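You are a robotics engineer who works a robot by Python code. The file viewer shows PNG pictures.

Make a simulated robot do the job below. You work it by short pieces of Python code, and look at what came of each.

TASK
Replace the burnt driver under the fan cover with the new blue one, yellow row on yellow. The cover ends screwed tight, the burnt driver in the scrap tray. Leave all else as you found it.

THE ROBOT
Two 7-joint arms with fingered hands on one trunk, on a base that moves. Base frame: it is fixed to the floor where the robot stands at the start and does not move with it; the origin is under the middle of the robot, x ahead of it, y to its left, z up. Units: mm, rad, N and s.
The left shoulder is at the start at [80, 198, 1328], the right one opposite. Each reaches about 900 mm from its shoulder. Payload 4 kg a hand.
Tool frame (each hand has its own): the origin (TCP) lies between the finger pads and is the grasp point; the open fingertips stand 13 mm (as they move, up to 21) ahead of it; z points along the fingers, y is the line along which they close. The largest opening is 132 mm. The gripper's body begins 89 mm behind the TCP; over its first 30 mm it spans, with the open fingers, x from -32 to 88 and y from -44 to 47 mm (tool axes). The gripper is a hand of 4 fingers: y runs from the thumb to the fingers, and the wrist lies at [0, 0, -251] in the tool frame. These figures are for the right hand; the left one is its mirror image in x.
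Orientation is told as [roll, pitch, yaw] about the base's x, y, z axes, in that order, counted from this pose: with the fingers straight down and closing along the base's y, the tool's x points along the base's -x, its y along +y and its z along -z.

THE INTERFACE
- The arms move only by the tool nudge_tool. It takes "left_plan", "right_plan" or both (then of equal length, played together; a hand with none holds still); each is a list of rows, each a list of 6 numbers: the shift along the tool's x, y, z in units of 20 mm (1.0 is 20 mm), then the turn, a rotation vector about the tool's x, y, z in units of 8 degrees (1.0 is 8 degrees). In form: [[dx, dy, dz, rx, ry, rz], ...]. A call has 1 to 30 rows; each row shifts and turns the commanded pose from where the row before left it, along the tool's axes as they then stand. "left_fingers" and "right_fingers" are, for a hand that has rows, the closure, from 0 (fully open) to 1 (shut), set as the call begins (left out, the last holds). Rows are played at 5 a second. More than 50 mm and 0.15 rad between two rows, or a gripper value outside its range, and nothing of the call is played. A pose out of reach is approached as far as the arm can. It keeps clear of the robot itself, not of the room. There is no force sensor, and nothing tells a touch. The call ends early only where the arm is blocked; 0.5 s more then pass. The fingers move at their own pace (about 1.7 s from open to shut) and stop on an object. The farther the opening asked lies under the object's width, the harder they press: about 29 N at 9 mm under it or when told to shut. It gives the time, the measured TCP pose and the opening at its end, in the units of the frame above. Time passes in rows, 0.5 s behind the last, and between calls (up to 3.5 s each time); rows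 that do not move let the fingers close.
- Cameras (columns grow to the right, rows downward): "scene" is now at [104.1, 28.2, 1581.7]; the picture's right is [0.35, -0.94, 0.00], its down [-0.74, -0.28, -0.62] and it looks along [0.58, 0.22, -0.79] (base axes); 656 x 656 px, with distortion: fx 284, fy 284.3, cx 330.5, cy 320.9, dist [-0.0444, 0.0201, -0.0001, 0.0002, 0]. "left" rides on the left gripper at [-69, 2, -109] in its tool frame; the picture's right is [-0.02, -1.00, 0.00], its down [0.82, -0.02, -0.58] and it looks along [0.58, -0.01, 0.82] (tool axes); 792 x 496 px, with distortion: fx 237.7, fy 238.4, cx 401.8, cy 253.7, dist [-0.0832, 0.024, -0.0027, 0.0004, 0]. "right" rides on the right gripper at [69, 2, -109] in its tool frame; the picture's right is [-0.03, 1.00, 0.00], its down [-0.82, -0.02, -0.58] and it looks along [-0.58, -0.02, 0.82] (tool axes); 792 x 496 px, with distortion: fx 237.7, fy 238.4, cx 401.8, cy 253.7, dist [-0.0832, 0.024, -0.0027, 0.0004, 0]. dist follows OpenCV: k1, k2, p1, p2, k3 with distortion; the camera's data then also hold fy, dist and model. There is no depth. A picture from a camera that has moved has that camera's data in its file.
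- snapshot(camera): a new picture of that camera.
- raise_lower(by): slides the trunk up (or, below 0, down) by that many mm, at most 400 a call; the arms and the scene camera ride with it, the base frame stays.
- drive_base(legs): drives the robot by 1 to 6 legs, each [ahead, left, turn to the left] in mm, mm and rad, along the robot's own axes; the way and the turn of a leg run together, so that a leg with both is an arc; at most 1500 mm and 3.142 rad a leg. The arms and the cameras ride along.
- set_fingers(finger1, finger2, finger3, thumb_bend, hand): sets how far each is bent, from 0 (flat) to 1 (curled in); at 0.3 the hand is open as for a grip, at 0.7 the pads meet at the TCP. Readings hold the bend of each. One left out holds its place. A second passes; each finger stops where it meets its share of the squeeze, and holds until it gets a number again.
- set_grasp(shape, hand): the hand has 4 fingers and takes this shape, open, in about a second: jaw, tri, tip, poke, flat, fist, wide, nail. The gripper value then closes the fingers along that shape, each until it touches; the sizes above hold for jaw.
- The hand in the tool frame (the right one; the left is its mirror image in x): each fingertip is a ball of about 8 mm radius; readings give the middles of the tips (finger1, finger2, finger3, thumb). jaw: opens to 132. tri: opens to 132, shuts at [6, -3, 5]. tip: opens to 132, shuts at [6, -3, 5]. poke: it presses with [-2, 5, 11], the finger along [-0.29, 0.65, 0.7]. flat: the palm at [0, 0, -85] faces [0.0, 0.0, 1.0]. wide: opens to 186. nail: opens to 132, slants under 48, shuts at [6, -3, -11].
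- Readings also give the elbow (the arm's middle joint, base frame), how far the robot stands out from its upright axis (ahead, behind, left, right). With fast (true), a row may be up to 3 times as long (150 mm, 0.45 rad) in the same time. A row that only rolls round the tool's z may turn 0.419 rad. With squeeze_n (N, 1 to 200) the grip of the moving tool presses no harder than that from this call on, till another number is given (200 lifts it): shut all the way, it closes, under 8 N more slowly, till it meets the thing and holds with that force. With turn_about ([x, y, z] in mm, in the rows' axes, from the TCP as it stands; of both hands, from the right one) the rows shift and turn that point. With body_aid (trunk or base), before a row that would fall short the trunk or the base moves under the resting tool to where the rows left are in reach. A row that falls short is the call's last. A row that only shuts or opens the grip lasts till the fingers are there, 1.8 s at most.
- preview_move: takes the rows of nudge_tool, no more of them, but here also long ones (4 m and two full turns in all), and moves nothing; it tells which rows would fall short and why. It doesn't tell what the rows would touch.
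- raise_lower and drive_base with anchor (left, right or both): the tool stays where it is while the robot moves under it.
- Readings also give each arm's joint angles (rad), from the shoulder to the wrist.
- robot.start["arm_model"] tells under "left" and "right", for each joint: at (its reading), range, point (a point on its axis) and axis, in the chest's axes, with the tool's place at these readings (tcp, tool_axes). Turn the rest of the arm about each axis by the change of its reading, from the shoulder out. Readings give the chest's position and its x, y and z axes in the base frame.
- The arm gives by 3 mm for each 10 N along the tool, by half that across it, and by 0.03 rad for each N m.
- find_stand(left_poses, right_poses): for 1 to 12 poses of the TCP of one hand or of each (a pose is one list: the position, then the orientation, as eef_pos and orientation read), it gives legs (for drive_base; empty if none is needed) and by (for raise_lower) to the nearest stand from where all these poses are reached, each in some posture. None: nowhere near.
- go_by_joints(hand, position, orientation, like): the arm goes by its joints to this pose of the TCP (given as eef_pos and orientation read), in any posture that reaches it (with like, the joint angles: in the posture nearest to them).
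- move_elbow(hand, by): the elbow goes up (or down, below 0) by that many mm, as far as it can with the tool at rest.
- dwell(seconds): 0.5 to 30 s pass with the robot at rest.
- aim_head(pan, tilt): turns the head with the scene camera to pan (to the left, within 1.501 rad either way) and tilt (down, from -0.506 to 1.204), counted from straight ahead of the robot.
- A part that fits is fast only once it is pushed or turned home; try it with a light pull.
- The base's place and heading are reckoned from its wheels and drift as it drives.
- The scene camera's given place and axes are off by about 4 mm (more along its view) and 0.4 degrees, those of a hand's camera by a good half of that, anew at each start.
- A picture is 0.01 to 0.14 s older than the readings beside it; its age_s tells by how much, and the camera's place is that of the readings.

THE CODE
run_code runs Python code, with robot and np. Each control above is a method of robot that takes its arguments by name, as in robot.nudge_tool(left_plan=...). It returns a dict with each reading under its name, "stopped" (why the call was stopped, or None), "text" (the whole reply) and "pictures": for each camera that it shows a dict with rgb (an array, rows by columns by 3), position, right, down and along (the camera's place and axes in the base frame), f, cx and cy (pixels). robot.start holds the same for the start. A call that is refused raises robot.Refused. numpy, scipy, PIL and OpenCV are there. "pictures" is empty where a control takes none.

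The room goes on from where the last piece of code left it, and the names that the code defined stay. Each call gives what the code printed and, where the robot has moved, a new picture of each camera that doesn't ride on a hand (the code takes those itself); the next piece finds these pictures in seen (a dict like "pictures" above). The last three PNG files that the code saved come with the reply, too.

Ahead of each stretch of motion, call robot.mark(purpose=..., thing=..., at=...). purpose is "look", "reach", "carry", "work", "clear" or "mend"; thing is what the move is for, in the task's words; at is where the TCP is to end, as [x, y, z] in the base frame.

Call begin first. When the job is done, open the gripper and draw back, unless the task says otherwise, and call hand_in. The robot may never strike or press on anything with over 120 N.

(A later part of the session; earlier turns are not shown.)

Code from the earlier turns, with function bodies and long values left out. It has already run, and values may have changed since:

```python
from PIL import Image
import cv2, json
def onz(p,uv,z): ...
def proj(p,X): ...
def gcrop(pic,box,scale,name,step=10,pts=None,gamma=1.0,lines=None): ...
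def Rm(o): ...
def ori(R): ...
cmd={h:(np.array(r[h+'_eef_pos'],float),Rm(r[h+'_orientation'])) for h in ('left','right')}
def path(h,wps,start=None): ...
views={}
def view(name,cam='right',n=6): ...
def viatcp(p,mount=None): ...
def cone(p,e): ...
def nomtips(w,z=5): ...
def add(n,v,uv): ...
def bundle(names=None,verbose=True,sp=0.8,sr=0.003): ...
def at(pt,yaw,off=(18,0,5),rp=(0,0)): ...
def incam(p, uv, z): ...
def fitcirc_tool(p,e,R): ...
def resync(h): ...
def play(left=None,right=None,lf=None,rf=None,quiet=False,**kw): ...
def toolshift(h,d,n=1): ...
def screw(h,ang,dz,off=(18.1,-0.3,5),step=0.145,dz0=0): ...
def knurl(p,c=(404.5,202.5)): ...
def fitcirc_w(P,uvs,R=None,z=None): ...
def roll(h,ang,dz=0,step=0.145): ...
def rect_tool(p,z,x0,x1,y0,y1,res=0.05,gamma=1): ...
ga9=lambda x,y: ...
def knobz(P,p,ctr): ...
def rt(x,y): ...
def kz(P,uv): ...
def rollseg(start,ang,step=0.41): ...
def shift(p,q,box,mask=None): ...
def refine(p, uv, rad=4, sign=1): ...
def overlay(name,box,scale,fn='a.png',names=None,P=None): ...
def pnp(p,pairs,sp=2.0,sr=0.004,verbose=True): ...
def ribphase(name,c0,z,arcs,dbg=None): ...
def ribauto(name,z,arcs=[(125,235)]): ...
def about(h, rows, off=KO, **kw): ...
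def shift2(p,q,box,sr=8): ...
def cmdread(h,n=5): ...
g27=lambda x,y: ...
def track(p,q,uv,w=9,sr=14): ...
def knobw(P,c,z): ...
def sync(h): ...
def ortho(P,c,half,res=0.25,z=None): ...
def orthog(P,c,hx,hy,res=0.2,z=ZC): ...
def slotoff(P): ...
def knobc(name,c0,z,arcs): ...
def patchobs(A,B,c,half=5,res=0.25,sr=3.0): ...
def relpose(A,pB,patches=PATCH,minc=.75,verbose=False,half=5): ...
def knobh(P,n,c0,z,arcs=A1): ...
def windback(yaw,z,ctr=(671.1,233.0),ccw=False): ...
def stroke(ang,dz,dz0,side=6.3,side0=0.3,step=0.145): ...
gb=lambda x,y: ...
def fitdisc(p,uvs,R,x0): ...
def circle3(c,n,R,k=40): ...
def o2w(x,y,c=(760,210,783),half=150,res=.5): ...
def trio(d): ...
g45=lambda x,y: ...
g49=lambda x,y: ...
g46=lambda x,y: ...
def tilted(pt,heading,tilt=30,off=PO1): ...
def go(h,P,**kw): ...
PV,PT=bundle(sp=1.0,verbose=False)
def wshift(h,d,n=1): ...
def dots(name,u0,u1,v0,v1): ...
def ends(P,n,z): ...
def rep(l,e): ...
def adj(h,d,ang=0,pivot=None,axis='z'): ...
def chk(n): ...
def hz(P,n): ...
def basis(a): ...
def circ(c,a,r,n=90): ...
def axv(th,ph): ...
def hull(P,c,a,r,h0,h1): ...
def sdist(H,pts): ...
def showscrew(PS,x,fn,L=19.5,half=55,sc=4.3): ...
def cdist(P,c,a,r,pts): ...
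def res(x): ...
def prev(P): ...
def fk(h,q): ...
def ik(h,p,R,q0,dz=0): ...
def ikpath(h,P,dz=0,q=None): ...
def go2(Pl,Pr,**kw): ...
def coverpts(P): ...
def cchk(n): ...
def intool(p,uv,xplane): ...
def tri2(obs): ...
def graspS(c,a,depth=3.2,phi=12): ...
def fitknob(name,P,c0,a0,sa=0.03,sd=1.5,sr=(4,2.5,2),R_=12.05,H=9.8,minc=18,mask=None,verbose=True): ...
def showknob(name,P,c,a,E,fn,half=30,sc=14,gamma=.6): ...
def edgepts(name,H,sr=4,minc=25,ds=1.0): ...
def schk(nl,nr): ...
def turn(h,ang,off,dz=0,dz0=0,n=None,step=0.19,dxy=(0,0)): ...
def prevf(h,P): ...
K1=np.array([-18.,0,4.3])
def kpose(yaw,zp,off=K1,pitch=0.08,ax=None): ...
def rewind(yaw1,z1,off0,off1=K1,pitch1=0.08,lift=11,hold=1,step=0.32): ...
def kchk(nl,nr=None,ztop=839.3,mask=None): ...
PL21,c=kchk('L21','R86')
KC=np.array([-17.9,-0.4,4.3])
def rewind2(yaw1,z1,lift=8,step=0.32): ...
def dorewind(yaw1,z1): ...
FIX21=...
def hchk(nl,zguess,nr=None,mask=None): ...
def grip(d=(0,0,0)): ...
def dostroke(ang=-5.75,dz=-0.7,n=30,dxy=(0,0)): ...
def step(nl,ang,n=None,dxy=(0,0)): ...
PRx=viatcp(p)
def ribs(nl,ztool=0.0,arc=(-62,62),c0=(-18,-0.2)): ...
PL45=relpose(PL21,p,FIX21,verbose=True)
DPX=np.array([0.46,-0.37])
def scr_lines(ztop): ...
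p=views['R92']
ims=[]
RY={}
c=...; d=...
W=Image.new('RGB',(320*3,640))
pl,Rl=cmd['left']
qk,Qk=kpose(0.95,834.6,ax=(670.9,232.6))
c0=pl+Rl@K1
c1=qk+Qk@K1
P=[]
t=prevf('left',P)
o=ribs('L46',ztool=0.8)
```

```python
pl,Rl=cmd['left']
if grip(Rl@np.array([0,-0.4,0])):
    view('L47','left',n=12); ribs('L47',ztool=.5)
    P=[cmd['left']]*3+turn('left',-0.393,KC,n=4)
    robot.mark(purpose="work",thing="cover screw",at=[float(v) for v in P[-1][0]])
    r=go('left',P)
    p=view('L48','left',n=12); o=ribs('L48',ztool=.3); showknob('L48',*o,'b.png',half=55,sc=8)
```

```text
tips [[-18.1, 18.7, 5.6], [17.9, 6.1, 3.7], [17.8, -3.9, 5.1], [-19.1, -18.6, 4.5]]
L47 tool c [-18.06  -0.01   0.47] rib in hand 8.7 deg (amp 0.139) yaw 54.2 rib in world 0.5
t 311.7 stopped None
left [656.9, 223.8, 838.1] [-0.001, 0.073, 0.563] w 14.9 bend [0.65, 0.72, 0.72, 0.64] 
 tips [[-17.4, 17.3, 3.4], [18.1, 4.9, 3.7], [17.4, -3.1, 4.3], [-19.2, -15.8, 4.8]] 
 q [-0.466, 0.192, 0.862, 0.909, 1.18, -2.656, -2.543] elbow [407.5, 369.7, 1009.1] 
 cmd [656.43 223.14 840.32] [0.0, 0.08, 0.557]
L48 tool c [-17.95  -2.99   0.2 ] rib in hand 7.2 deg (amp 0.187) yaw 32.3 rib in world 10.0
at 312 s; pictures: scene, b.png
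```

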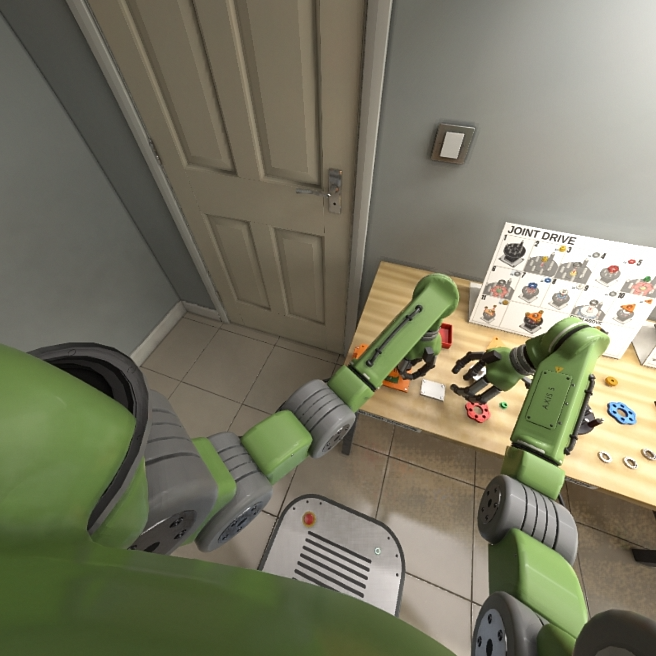

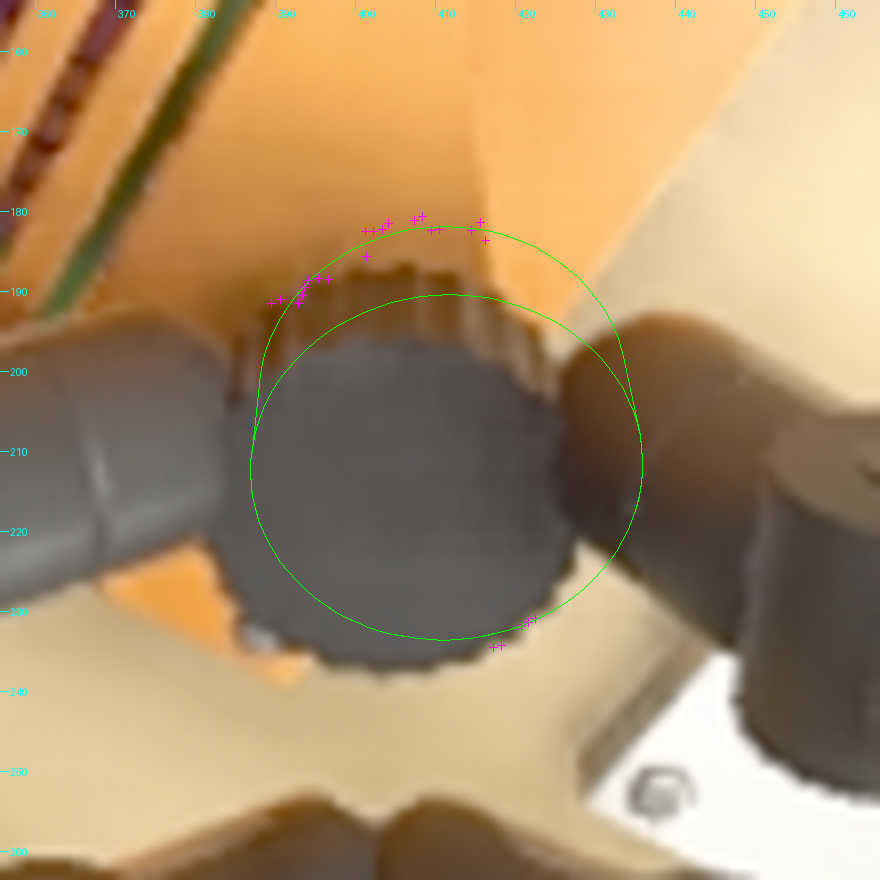

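```python
o=ribs('L48',ztool=.3,c0=(-15.3,.7)); showknob('L48',*o,'b.png',half=45,sc=9)
```

```text
L48 tool c [-15.29   0.22   0.2 ] rib in hand 3.0 deg (amp 0.118) yaw 32.3 rib in world 14.3
at 312 s; pictures: b.png
```

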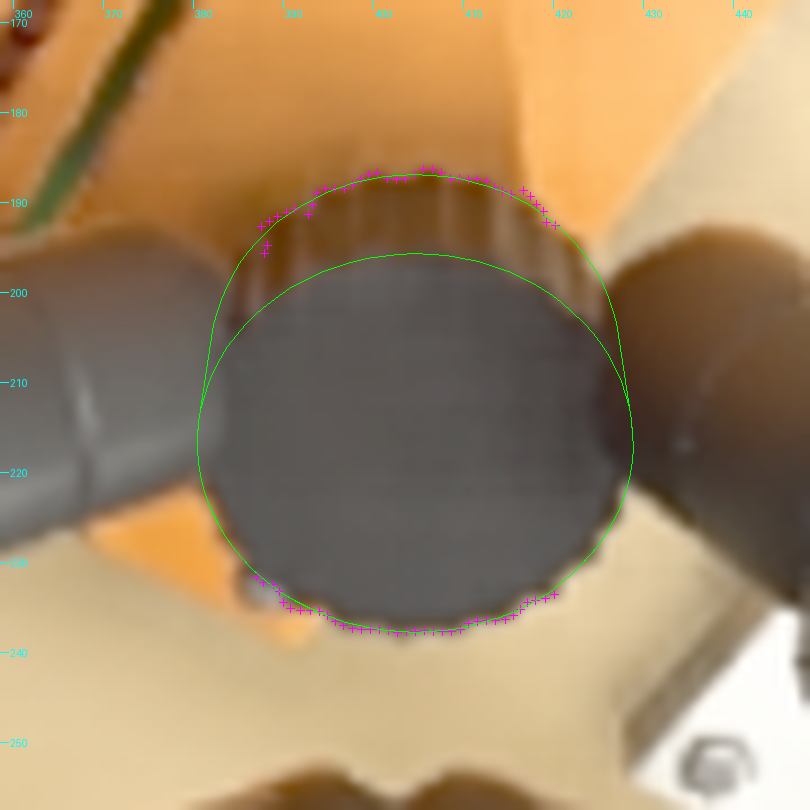

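```python
pl,Rl=cmd['left']; pr,Rr=cmd['right']
ql_=np.array([585,370,895.]); Ql_=Rm([0,0,1.45])
Pl=[(pl,Rl),(pl+[0,0,6],Rl),(pl+[-2,3,26],Rl)]; Pl+=path('left',[(ql_,Ql_,dict(n=8))],start=Pl[-1])
Pr=[(pr,Rr)]*2+path('right',[([600,60,895],Rm([0,-0.2,1.594]),dict(n=8))])
robot.mark(purpose="clear",thing="cover screw",at=[float(v) for v in ql_])
r=go2(Pl,Pr,lf=0.6,rf=0.6)
s=view('S90','scene',n=16); u=proj(s,[720,230,800])[0]; gcrop(s,(int(u[0])-75,int(u[1])-65,int(u[0])+105,int(u[1])+65),5.5,'a.png',step=40)
p=view('L50','left',n=8); Image.fromarray(p['rgb']).save('b.png')
p=view('R95',n=8); Image.fromarray(p['rgb']).save('c.png')
```

```text
t 315.4 stopped None
left [585.1, 372.6, 894.2] [-0.003, 0.001, 1.445] w 53.7 bend [0.54, 0.54, 0.54, 0.54] 
 tips [[-18.0, 33.7, 4.9], [17.8, 34.5, 4.8], [18.0, -34.0, 5.3], [-16.9, -35.2, 5.1]] 
 q [-0.232, -0.525, 1.48, 1.1, 1.25, -2.81, -1.78] elbow [305.8, 440.1, 1038.6] 
 cmd [585. 370. 895.] [0.0, 0.0, 1.45]
right [601.4, 58.5, 893.9] [-0.001, -0.202, 1.592] w 53.0 bend [0.54, 0.54, 0.54, 0.54] 
 tips [[17.3, 34.0, 5.7], [-17.2, 34.7, 5.1], [-17.8, -33.9, 4.8], [18.5, -34.8, 5.0]] 
 q [0.138, -0.452, 1.426, 1.066, 2.068, 2.864, -1.358] elbow [313.8, 51.0, 1033.8] 
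 cmd [600.  60. 895.] [0.0, -0.2, 1.594]
at 315 s; pictures: scene, a.png, b.png, c.png
```

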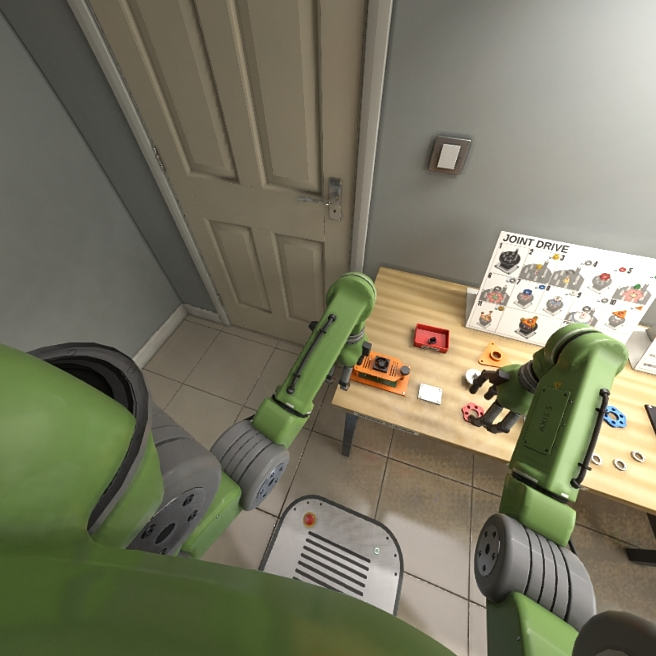

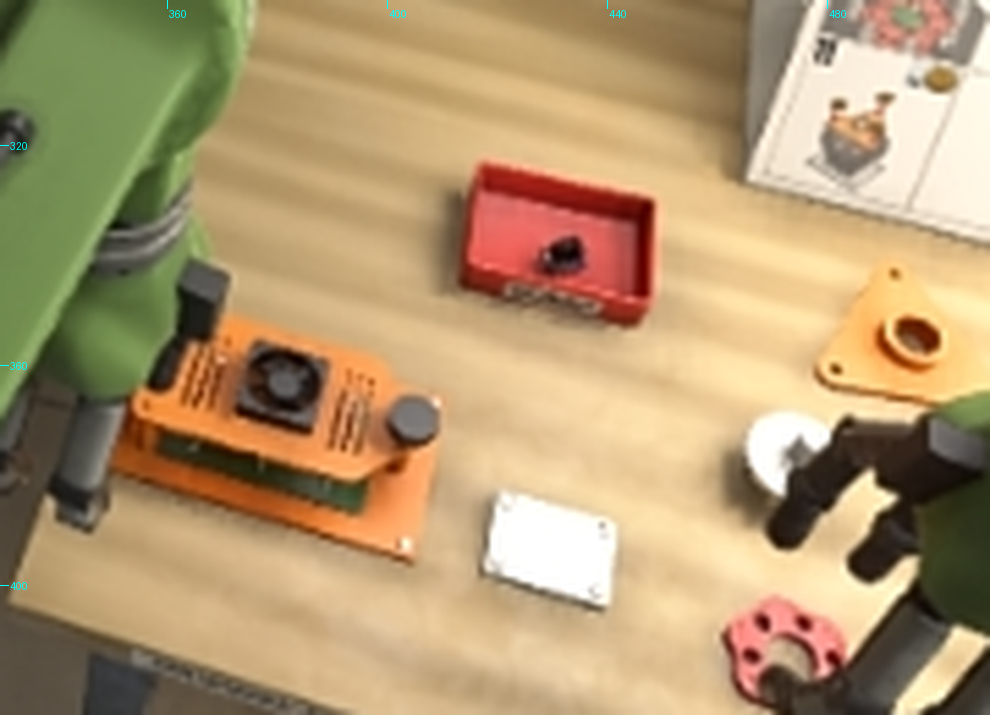

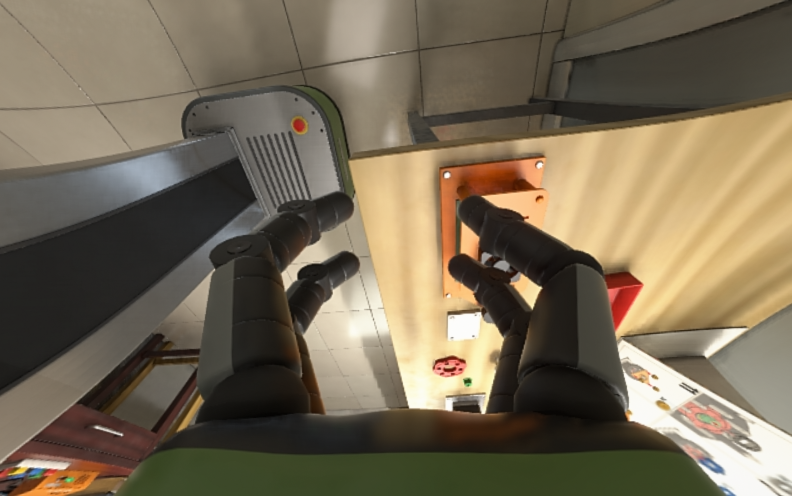

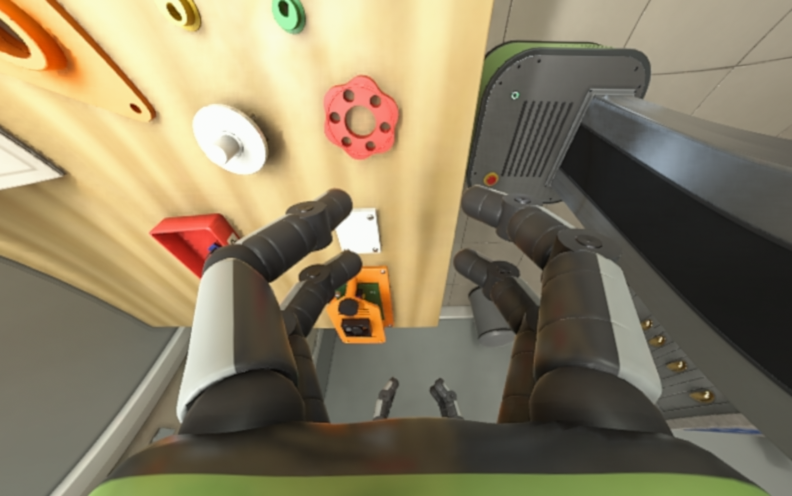

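```python
Pn=viatcp(views['R95'])
print('flange',onz(Pn,(361,118),786),'gear',onz(Pn,(231,139),790))
s0=robot.start['pictures']['scene']; s=views['S90']
def topv(p,z=788):
    X,Y=np.meshgrid(np.arange(960,520,-1.),np.arange(420,-420,-1.),indexing='ij'); U=proj(p,np.c_[X.ravel(),Y.ravel(),np.full(X.size,z)]).reshape(*X.shape,2).astype(np.float32)
    return cv2.remap(p['rgb'],U[...,0],U[...,1],cv2.INTER_CUBIC)
Image.fromarray(np.r_[topv(s0),topv(s)]).save('a.png')
```

```text
flange [634.54  32.4  786.  ] gear [741.27  43.6  790.  ]
at 315 s; pictures: a.png
```

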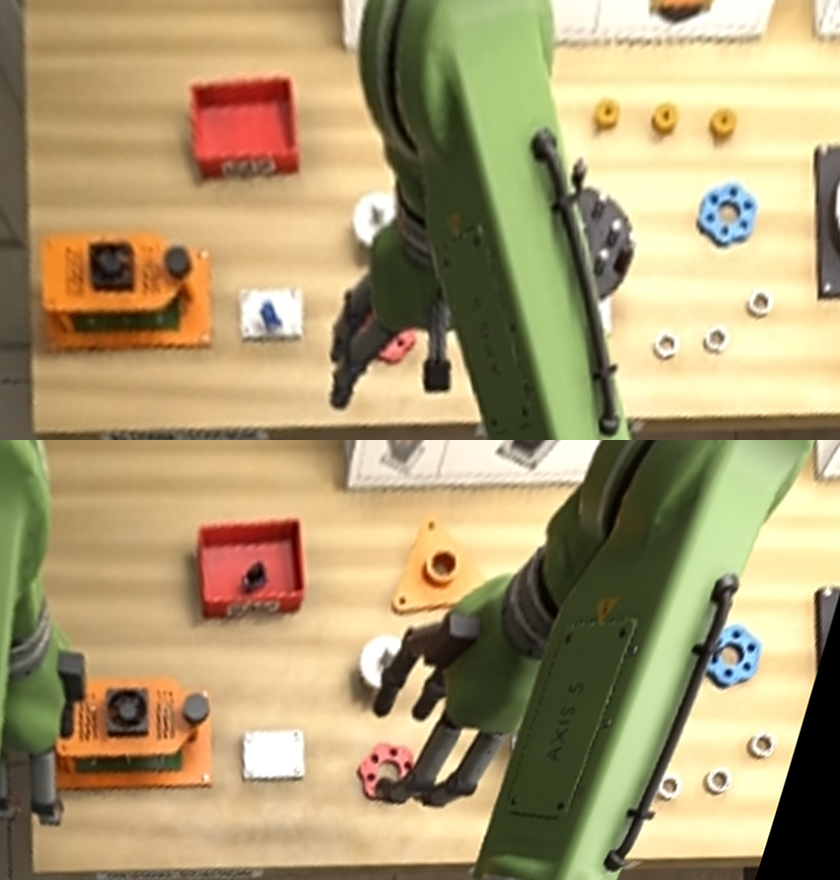

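Request:
hand_in()

```text
Handed in.
```

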